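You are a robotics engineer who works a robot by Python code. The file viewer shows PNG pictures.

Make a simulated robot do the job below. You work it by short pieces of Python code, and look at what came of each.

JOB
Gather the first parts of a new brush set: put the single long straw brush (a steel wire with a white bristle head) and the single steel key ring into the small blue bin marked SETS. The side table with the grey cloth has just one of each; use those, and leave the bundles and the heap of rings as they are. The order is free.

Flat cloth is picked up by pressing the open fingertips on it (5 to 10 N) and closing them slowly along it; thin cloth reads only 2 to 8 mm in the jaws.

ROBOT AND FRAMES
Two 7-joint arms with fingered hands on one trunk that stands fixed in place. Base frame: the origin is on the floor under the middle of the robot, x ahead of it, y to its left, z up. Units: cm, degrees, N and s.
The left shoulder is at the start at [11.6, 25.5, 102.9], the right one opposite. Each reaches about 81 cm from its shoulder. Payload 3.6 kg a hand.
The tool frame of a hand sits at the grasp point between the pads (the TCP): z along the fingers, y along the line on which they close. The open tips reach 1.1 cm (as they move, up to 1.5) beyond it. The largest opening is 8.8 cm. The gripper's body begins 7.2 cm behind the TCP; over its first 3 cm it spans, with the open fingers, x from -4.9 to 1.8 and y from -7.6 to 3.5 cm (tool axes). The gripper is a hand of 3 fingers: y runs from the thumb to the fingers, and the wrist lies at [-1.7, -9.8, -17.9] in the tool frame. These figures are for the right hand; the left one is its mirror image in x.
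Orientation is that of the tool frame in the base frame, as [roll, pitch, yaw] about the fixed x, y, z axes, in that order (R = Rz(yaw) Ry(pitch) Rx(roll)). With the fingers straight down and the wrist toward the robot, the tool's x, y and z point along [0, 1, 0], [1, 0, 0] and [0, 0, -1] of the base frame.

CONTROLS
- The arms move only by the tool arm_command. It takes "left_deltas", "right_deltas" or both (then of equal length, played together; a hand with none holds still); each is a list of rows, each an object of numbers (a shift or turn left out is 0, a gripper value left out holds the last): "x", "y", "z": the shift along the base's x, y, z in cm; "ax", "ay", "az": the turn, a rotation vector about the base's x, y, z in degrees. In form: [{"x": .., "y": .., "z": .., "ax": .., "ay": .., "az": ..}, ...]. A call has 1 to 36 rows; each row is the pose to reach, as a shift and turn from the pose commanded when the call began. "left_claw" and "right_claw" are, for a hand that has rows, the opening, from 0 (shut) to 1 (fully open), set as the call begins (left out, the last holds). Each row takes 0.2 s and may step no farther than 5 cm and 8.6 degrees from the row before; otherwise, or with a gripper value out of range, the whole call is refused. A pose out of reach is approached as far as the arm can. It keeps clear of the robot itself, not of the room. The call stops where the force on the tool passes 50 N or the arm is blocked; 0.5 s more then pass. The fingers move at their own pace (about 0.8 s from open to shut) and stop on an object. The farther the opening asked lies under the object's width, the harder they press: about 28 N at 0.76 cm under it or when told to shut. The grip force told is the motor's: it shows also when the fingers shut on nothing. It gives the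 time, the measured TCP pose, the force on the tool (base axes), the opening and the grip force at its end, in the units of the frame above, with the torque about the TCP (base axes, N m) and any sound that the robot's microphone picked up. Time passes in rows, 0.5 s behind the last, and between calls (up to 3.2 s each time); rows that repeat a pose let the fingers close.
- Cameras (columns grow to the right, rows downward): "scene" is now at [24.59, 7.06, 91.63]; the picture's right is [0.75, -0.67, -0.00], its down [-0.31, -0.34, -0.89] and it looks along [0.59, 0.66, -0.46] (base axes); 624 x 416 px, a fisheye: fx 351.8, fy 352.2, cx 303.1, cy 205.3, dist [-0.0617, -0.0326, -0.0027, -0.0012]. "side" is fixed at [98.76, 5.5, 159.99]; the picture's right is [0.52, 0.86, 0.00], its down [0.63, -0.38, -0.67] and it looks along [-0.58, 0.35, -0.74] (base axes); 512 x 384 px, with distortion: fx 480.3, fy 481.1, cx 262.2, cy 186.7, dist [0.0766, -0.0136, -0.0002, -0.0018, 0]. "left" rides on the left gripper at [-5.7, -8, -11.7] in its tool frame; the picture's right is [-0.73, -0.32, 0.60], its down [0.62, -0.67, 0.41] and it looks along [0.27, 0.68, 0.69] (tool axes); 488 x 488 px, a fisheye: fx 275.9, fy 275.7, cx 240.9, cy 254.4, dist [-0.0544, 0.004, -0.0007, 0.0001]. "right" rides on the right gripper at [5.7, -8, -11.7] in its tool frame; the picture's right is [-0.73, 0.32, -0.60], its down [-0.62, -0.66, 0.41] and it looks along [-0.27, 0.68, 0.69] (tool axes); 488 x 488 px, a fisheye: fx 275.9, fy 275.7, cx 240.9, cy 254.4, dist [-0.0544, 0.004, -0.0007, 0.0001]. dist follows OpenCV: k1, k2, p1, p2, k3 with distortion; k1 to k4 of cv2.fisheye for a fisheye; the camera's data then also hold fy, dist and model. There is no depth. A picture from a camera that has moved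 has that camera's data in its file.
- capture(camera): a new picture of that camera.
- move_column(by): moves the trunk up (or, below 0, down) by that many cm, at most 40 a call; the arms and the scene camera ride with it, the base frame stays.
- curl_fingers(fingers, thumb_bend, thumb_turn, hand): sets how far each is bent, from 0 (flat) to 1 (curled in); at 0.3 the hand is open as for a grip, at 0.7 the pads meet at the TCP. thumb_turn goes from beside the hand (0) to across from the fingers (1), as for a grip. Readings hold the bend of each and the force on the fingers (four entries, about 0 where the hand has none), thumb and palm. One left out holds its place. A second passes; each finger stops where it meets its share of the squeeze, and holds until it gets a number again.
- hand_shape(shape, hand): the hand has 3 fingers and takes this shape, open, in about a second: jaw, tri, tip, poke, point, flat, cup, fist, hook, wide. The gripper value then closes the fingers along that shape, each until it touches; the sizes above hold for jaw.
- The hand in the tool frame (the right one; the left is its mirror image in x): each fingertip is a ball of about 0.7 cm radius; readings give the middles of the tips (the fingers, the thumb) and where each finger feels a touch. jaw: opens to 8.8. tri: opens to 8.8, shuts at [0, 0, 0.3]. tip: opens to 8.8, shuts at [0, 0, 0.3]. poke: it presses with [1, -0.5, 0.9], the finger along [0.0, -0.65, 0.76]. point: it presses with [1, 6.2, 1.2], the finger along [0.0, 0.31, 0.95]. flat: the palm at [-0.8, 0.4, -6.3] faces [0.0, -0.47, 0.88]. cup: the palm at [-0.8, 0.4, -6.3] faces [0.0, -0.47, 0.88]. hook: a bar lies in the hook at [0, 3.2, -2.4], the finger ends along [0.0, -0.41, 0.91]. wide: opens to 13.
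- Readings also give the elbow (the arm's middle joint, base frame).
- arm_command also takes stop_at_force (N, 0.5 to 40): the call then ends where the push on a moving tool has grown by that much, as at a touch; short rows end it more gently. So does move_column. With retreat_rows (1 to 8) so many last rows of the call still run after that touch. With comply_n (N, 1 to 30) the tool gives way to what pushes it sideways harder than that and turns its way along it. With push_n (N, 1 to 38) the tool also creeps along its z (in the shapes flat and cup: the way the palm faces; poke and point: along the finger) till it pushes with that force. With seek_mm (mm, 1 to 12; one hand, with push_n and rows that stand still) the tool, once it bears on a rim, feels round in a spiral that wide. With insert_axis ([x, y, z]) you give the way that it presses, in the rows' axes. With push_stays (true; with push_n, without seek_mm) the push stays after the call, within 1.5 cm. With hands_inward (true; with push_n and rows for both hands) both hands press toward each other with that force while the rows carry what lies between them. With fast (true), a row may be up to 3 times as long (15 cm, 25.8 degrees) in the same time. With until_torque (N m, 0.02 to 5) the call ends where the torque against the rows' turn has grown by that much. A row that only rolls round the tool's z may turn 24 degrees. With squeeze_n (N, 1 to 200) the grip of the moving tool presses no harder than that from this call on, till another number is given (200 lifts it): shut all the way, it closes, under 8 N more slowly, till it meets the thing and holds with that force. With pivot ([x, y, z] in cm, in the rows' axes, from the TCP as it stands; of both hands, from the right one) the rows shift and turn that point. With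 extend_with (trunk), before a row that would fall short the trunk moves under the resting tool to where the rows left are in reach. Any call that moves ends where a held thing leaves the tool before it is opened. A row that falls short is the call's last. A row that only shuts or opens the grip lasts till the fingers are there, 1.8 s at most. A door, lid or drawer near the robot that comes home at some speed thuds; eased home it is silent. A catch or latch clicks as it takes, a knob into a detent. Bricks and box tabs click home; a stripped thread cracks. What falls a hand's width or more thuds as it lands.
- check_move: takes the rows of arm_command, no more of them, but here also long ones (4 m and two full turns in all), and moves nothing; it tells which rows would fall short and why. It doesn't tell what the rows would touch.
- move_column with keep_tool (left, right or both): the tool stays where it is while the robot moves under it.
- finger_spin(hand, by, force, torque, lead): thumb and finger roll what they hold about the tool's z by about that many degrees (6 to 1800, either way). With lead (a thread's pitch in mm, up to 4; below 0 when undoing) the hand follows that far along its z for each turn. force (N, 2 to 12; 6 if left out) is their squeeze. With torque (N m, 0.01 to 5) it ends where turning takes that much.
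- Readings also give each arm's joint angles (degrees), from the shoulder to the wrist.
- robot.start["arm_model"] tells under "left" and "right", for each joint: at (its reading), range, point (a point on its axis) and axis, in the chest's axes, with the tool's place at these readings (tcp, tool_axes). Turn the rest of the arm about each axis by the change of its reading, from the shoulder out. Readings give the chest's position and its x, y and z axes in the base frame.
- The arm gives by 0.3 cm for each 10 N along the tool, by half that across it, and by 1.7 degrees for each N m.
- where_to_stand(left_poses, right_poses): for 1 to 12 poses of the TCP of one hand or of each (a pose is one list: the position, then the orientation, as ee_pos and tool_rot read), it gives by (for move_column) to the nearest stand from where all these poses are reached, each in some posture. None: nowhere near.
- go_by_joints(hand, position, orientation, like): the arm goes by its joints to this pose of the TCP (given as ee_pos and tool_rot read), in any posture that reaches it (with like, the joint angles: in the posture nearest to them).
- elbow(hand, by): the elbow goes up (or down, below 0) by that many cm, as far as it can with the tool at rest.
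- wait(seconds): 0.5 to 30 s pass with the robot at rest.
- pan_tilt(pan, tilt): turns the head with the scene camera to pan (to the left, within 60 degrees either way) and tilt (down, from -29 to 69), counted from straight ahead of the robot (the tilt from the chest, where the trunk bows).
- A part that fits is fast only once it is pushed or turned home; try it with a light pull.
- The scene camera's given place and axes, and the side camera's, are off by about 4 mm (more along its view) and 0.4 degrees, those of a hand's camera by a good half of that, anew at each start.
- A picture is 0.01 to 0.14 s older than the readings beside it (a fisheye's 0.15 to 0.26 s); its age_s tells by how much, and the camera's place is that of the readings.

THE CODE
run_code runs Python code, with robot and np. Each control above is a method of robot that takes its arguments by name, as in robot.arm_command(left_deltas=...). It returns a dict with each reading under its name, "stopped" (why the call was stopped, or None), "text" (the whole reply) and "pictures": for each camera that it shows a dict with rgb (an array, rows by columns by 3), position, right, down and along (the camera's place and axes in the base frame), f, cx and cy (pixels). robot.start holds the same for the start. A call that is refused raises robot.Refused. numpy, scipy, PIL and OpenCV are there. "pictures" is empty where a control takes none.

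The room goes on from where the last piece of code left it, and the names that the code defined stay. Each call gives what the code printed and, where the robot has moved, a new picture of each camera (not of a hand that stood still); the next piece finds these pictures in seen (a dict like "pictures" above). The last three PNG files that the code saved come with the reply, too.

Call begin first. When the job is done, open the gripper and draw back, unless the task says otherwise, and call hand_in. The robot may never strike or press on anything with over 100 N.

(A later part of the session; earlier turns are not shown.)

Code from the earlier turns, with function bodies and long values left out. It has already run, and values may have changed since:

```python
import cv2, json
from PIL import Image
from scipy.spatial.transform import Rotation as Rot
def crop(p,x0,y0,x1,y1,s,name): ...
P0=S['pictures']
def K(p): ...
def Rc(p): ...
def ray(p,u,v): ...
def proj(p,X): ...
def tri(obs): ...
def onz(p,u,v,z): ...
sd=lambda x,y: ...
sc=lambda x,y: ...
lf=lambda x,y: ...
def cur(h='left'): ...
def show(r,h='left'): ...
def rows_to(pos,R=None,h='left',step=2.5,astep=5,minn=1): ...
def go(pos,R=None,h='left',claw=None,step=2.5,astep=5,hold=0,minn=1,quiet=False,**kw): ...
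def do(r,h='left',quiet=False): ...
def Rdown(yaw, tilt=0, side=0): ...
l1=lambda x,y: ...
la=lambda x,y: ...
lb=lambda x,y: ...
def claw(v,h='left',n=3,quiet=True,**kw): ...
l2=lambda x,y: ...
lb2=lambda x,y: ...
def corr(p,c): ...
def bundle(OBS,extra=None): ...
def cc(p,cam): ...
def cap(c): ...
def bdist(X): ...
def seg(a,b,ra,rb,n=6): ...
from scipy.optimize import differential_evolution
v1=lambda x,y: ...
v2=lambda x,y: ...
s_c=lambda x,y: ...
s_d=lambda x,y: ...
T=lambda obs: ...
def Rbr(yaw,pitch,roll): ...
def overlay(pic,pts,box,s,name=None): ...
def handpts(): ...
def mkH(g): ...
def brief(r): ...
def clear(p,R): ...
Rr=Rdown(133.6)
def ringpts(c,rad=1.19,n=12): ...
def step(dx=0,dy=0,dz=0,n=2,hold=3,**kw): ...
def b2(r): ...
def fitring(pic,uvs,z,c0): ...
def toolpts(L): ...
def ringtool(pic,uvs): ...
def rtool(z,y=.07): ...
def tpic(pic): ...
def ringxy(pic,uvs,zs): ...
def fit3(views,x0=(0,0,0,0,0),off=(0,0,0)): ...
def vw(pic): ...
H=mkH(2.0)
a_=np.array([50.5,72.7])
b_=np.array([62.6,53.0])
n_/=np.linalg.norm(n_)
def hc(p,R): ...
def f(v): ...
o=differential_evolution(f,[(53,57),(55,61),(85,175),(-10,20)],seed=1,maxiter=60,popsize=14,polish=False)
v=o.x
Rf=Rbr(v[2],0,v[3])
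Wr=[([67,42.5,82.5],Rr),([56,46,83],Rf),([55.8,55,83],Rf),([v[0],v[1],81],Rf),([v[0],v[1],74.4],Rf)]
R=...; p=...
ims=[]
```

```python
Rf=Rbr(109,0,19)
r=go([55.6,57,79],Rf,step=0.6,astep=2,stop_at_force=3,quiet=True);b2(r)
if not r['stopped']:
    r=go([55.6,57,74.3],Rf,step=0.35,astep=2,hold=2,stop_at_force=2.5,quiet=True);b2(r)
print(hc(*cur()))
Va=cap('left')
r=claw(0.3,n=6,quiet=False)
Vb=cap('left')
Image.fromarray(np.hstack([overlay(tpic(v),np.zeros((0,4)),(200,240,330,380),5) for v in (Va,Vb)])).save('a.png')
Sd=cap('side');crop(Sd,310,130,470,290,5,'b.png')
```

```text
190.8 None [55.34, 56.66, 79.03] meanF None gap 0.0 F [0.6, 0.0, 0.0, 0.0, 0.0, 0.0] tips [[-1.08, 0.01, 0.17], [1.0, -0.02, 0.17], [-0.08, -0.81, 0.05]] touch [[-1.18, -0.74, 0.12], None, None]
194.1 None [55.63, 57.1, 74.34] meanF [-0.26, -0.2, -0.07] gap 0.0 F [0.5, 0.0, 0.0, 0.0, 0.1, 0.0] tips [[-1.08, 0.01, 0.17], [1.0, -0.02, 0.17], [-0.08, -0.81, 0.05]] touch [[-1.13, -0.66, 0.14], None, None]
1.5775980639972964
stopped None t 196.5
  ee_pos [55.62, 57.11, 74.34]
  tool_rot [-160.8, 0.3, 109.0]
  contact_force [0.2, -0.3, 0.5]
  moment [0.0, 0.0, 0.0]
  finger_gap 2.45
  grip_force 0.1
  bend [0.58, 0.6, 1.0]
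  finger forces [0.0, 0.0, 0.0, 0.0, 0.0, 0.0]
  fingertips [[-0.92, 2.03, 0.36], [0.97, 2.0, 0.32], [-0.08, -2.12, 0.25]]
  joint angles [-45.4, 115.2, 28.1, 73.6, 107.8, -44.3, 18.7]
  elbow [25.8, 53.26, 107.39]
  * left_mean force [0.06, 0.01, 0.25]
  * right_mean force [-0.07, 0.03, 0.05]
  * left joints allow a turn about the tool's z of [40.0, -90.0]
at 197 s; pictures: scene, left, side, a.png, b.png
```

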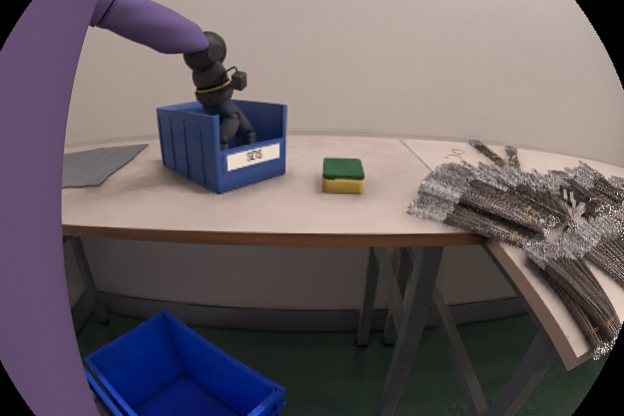

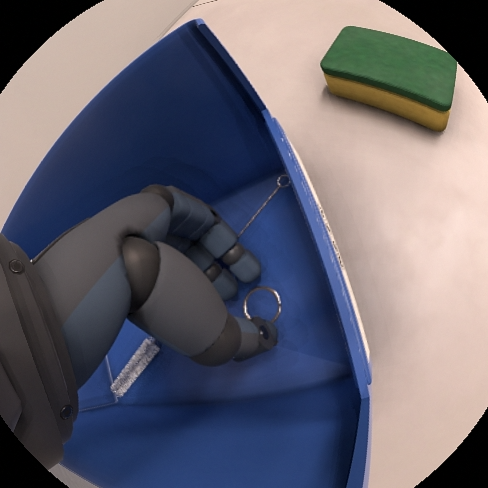

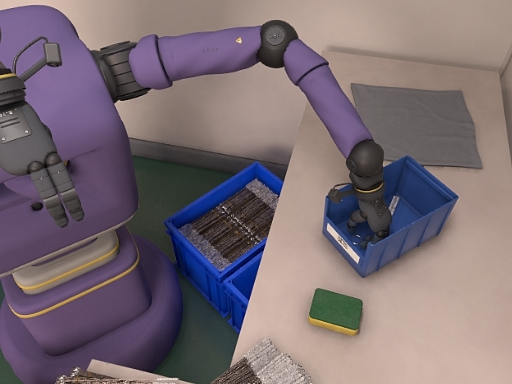

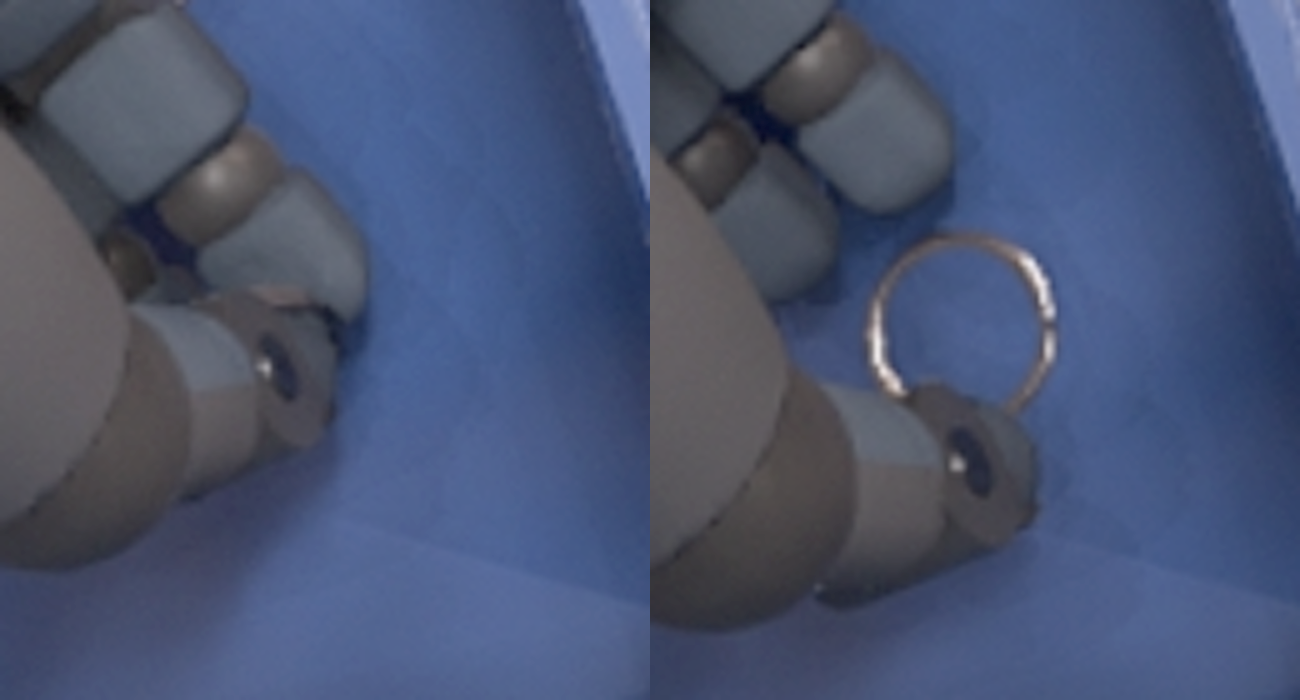

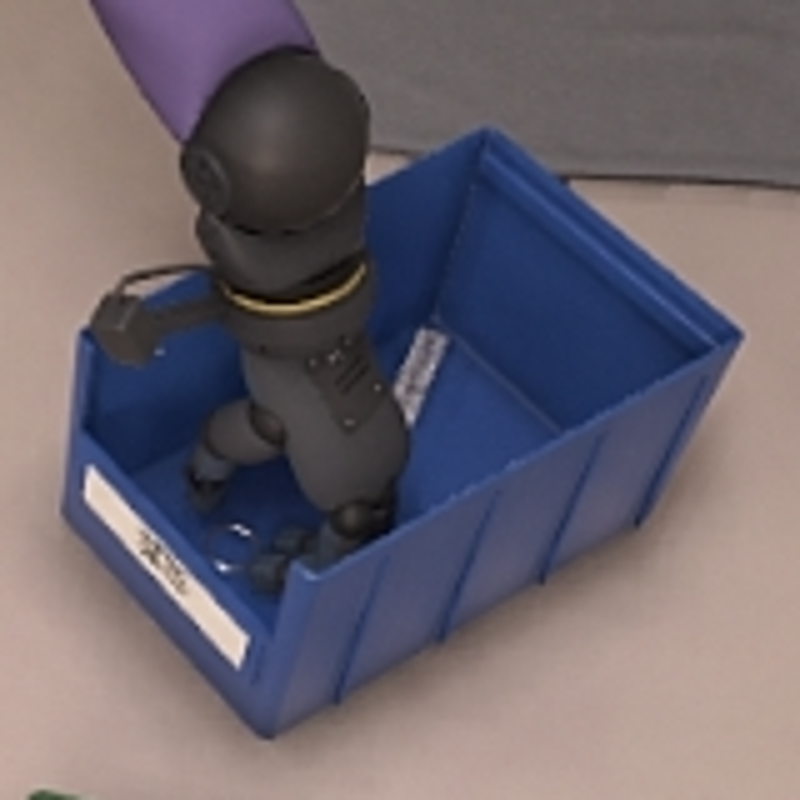

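```python
r=go([55.6,57.1,81],Rf,step=0.7,stop_at_force=3,quiet=True);b2(r)
r=go([56,58,92],Rf,step=1.5,quiet=True);b2(r)
r=go([60,66,97],Rdown(120),claw=1.0,hold=2,quiet=True);b2(r)
Vf=cap('left');crop(Vf,220,240,488,488,4,'a.png')
r=go([48,50,102],Rdown(110),quiet=True);b2(r)
r=go([36,46,105],Rdown(100),hold=2,quiet=True);b2(r)
r=do(robot.wait(seconds=2),quiet=True)
Sd=cap('side')
Image.fromarray(np.hstack([cv2.resize(p['rgb'][70:384,240:500],None,fx=3,fy=3,interpolation=cv2.INTER_CUBIC) for p in (P0['side'],Sd)])).save('b.png')
```

```text
199.6 None [55.61, 57.06, 80.95] meanF None gap 2.45 F [0.1, 0.0, 0.0, 0.0, 0.1, 0.0] tips [[-0.92, 2.03, 0.36], [0.97, 2.0, 0.32], [-0.08, -2.12, 0.25]] touch None
201.6 None [56.03, 58.12, 91.98] meanF None gap 2.45 F [0.0, 0.0, 0.0, 0.1, 0.0, 0.1] tips [[-0.92, 2.03, 0.36], [0.97, 2.0, 0.32], [-0.08, -2.12, 0.25]] touch None
203.7 None [60.02, 66.09, 97.14] meanF [0.04, 0.53, -0.15] gap 8.66 F [0.0, 0.0, 0.1, 0.0, 0.0, 0.0] tips [[-0.97, 5.12, 0.31], [0.97, 5.1, 0.37], [0.02, -5.21, 0.09]] touch None
206.1 None [47.86, 49.98, 101.82] meanF None gap 8.66 F [0.1, 0.0, 0.1, 0.0, 0.0, 0.0] tips [[-0.97, 5.12, 0.31], [0.97, 5.1, 0.37], [0.02, -5.21, 0.09]] touch None
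208.0 None [36.11, 45.64, 105.0] meanF [-0.6, 0.14, 0.0] gap 8.66 F [0.0, 0.1, 0.0, 0.0, 0.0, 0.1] tips [[-0.97, 5.12, 0.31], [0.97, 5.1, 0.37], [0.02, -5.21, 0.09]] touch None
at 210 s; pictures: scene, left, side, a.png, b.png
```

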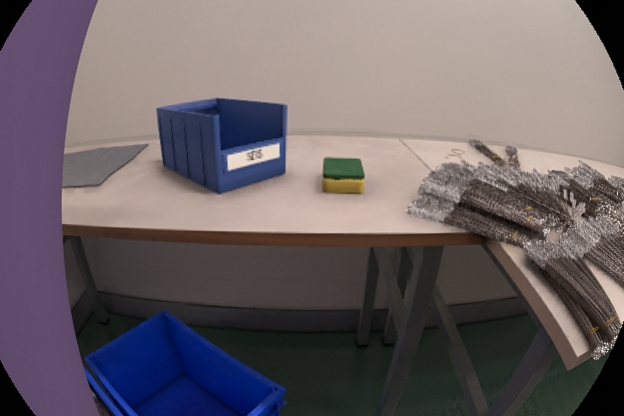

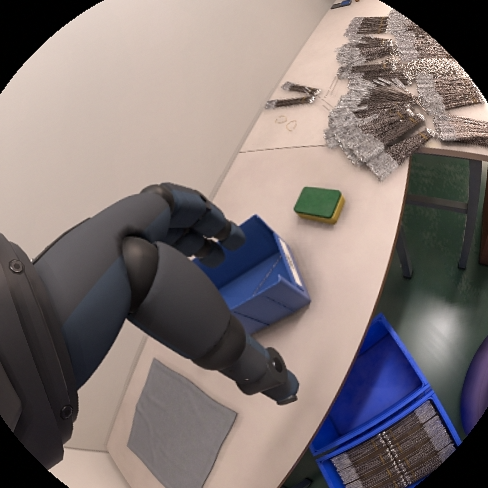

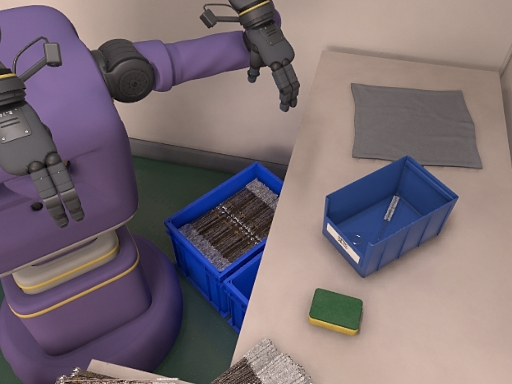

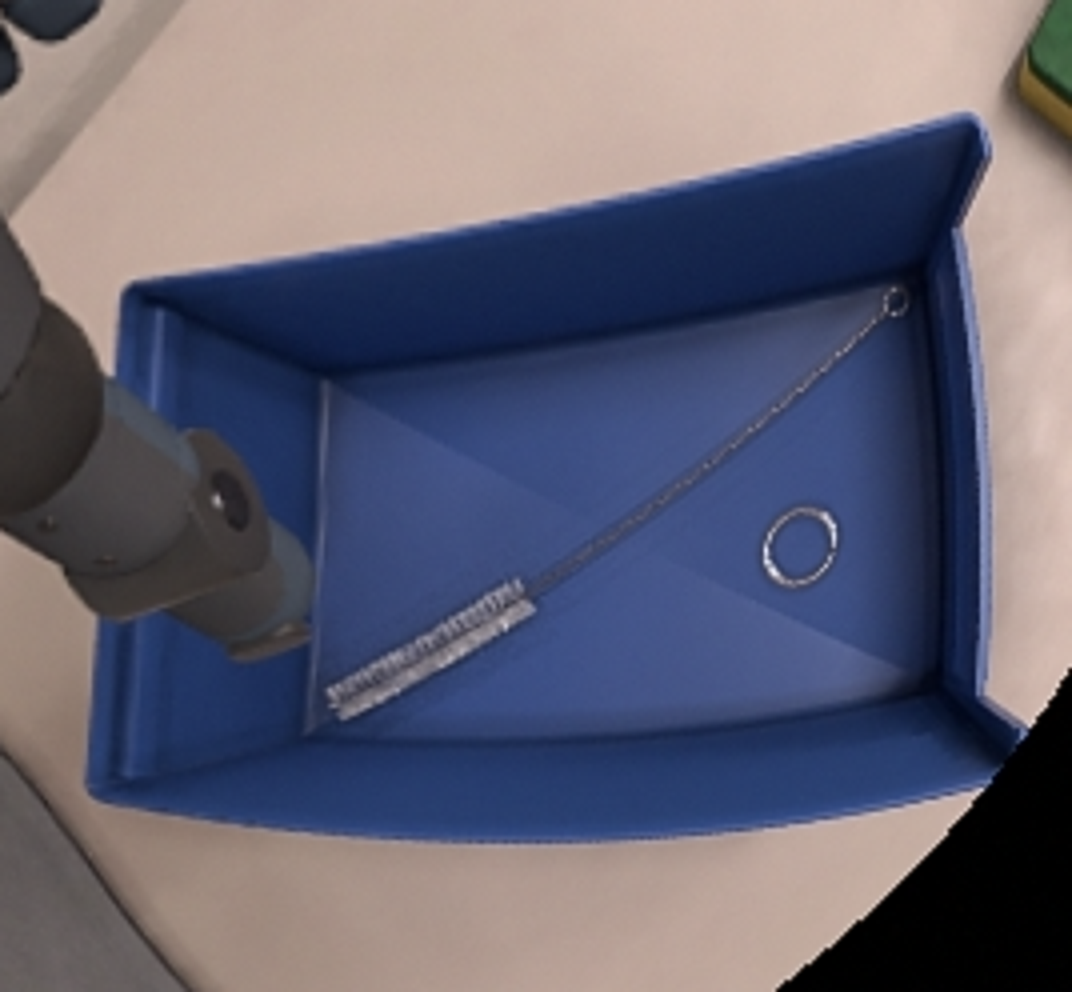

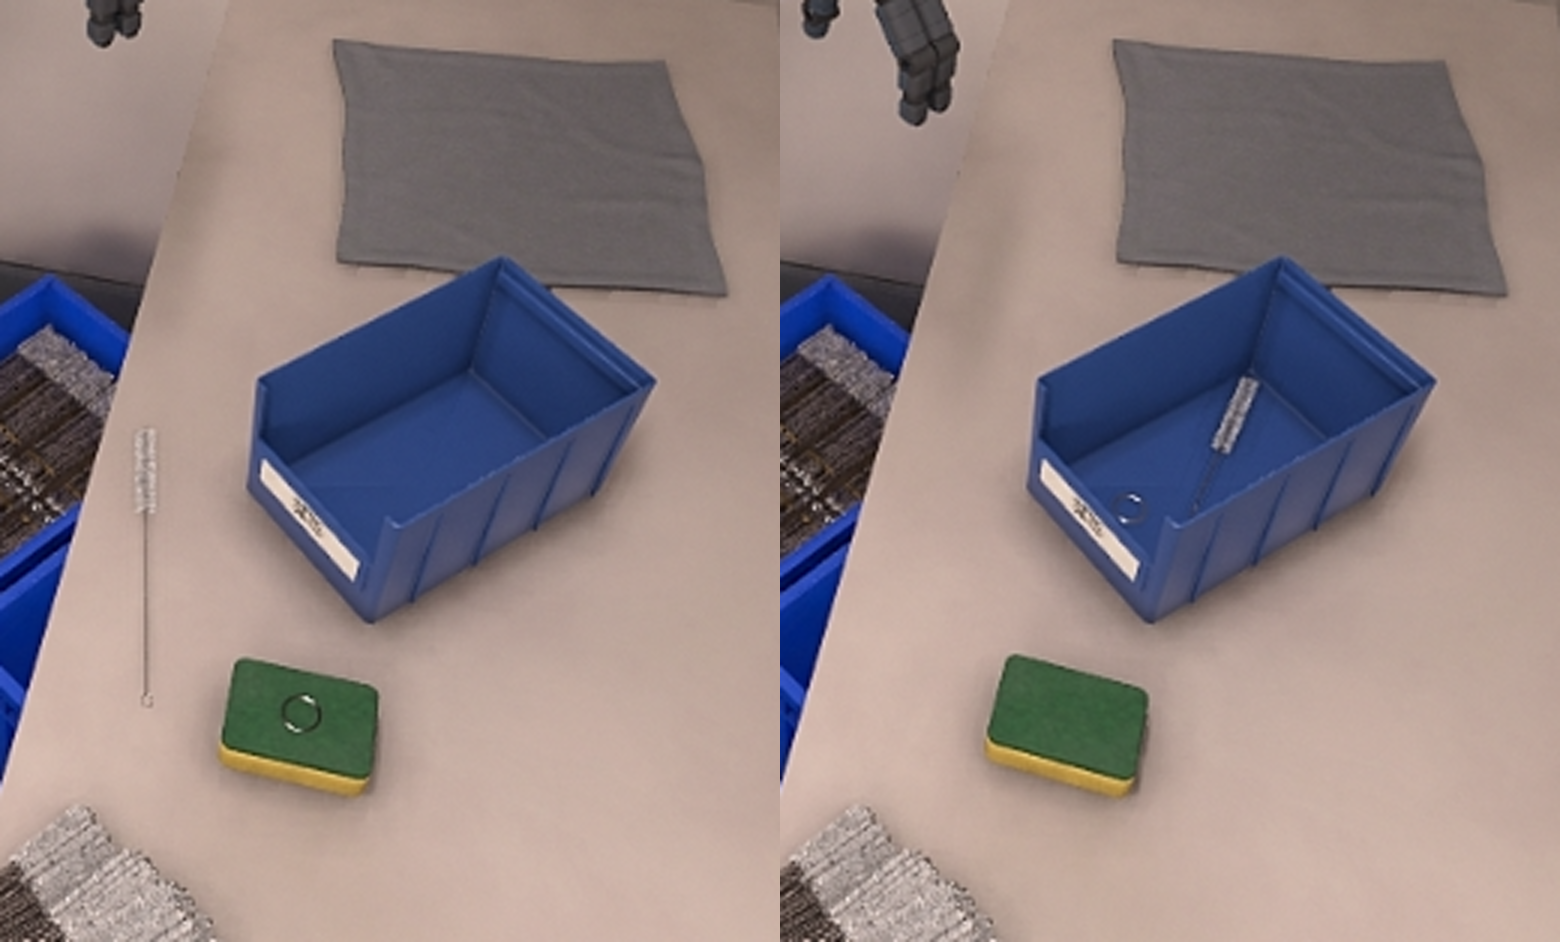

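Request:
hand_in()

```text
Handed in.
```

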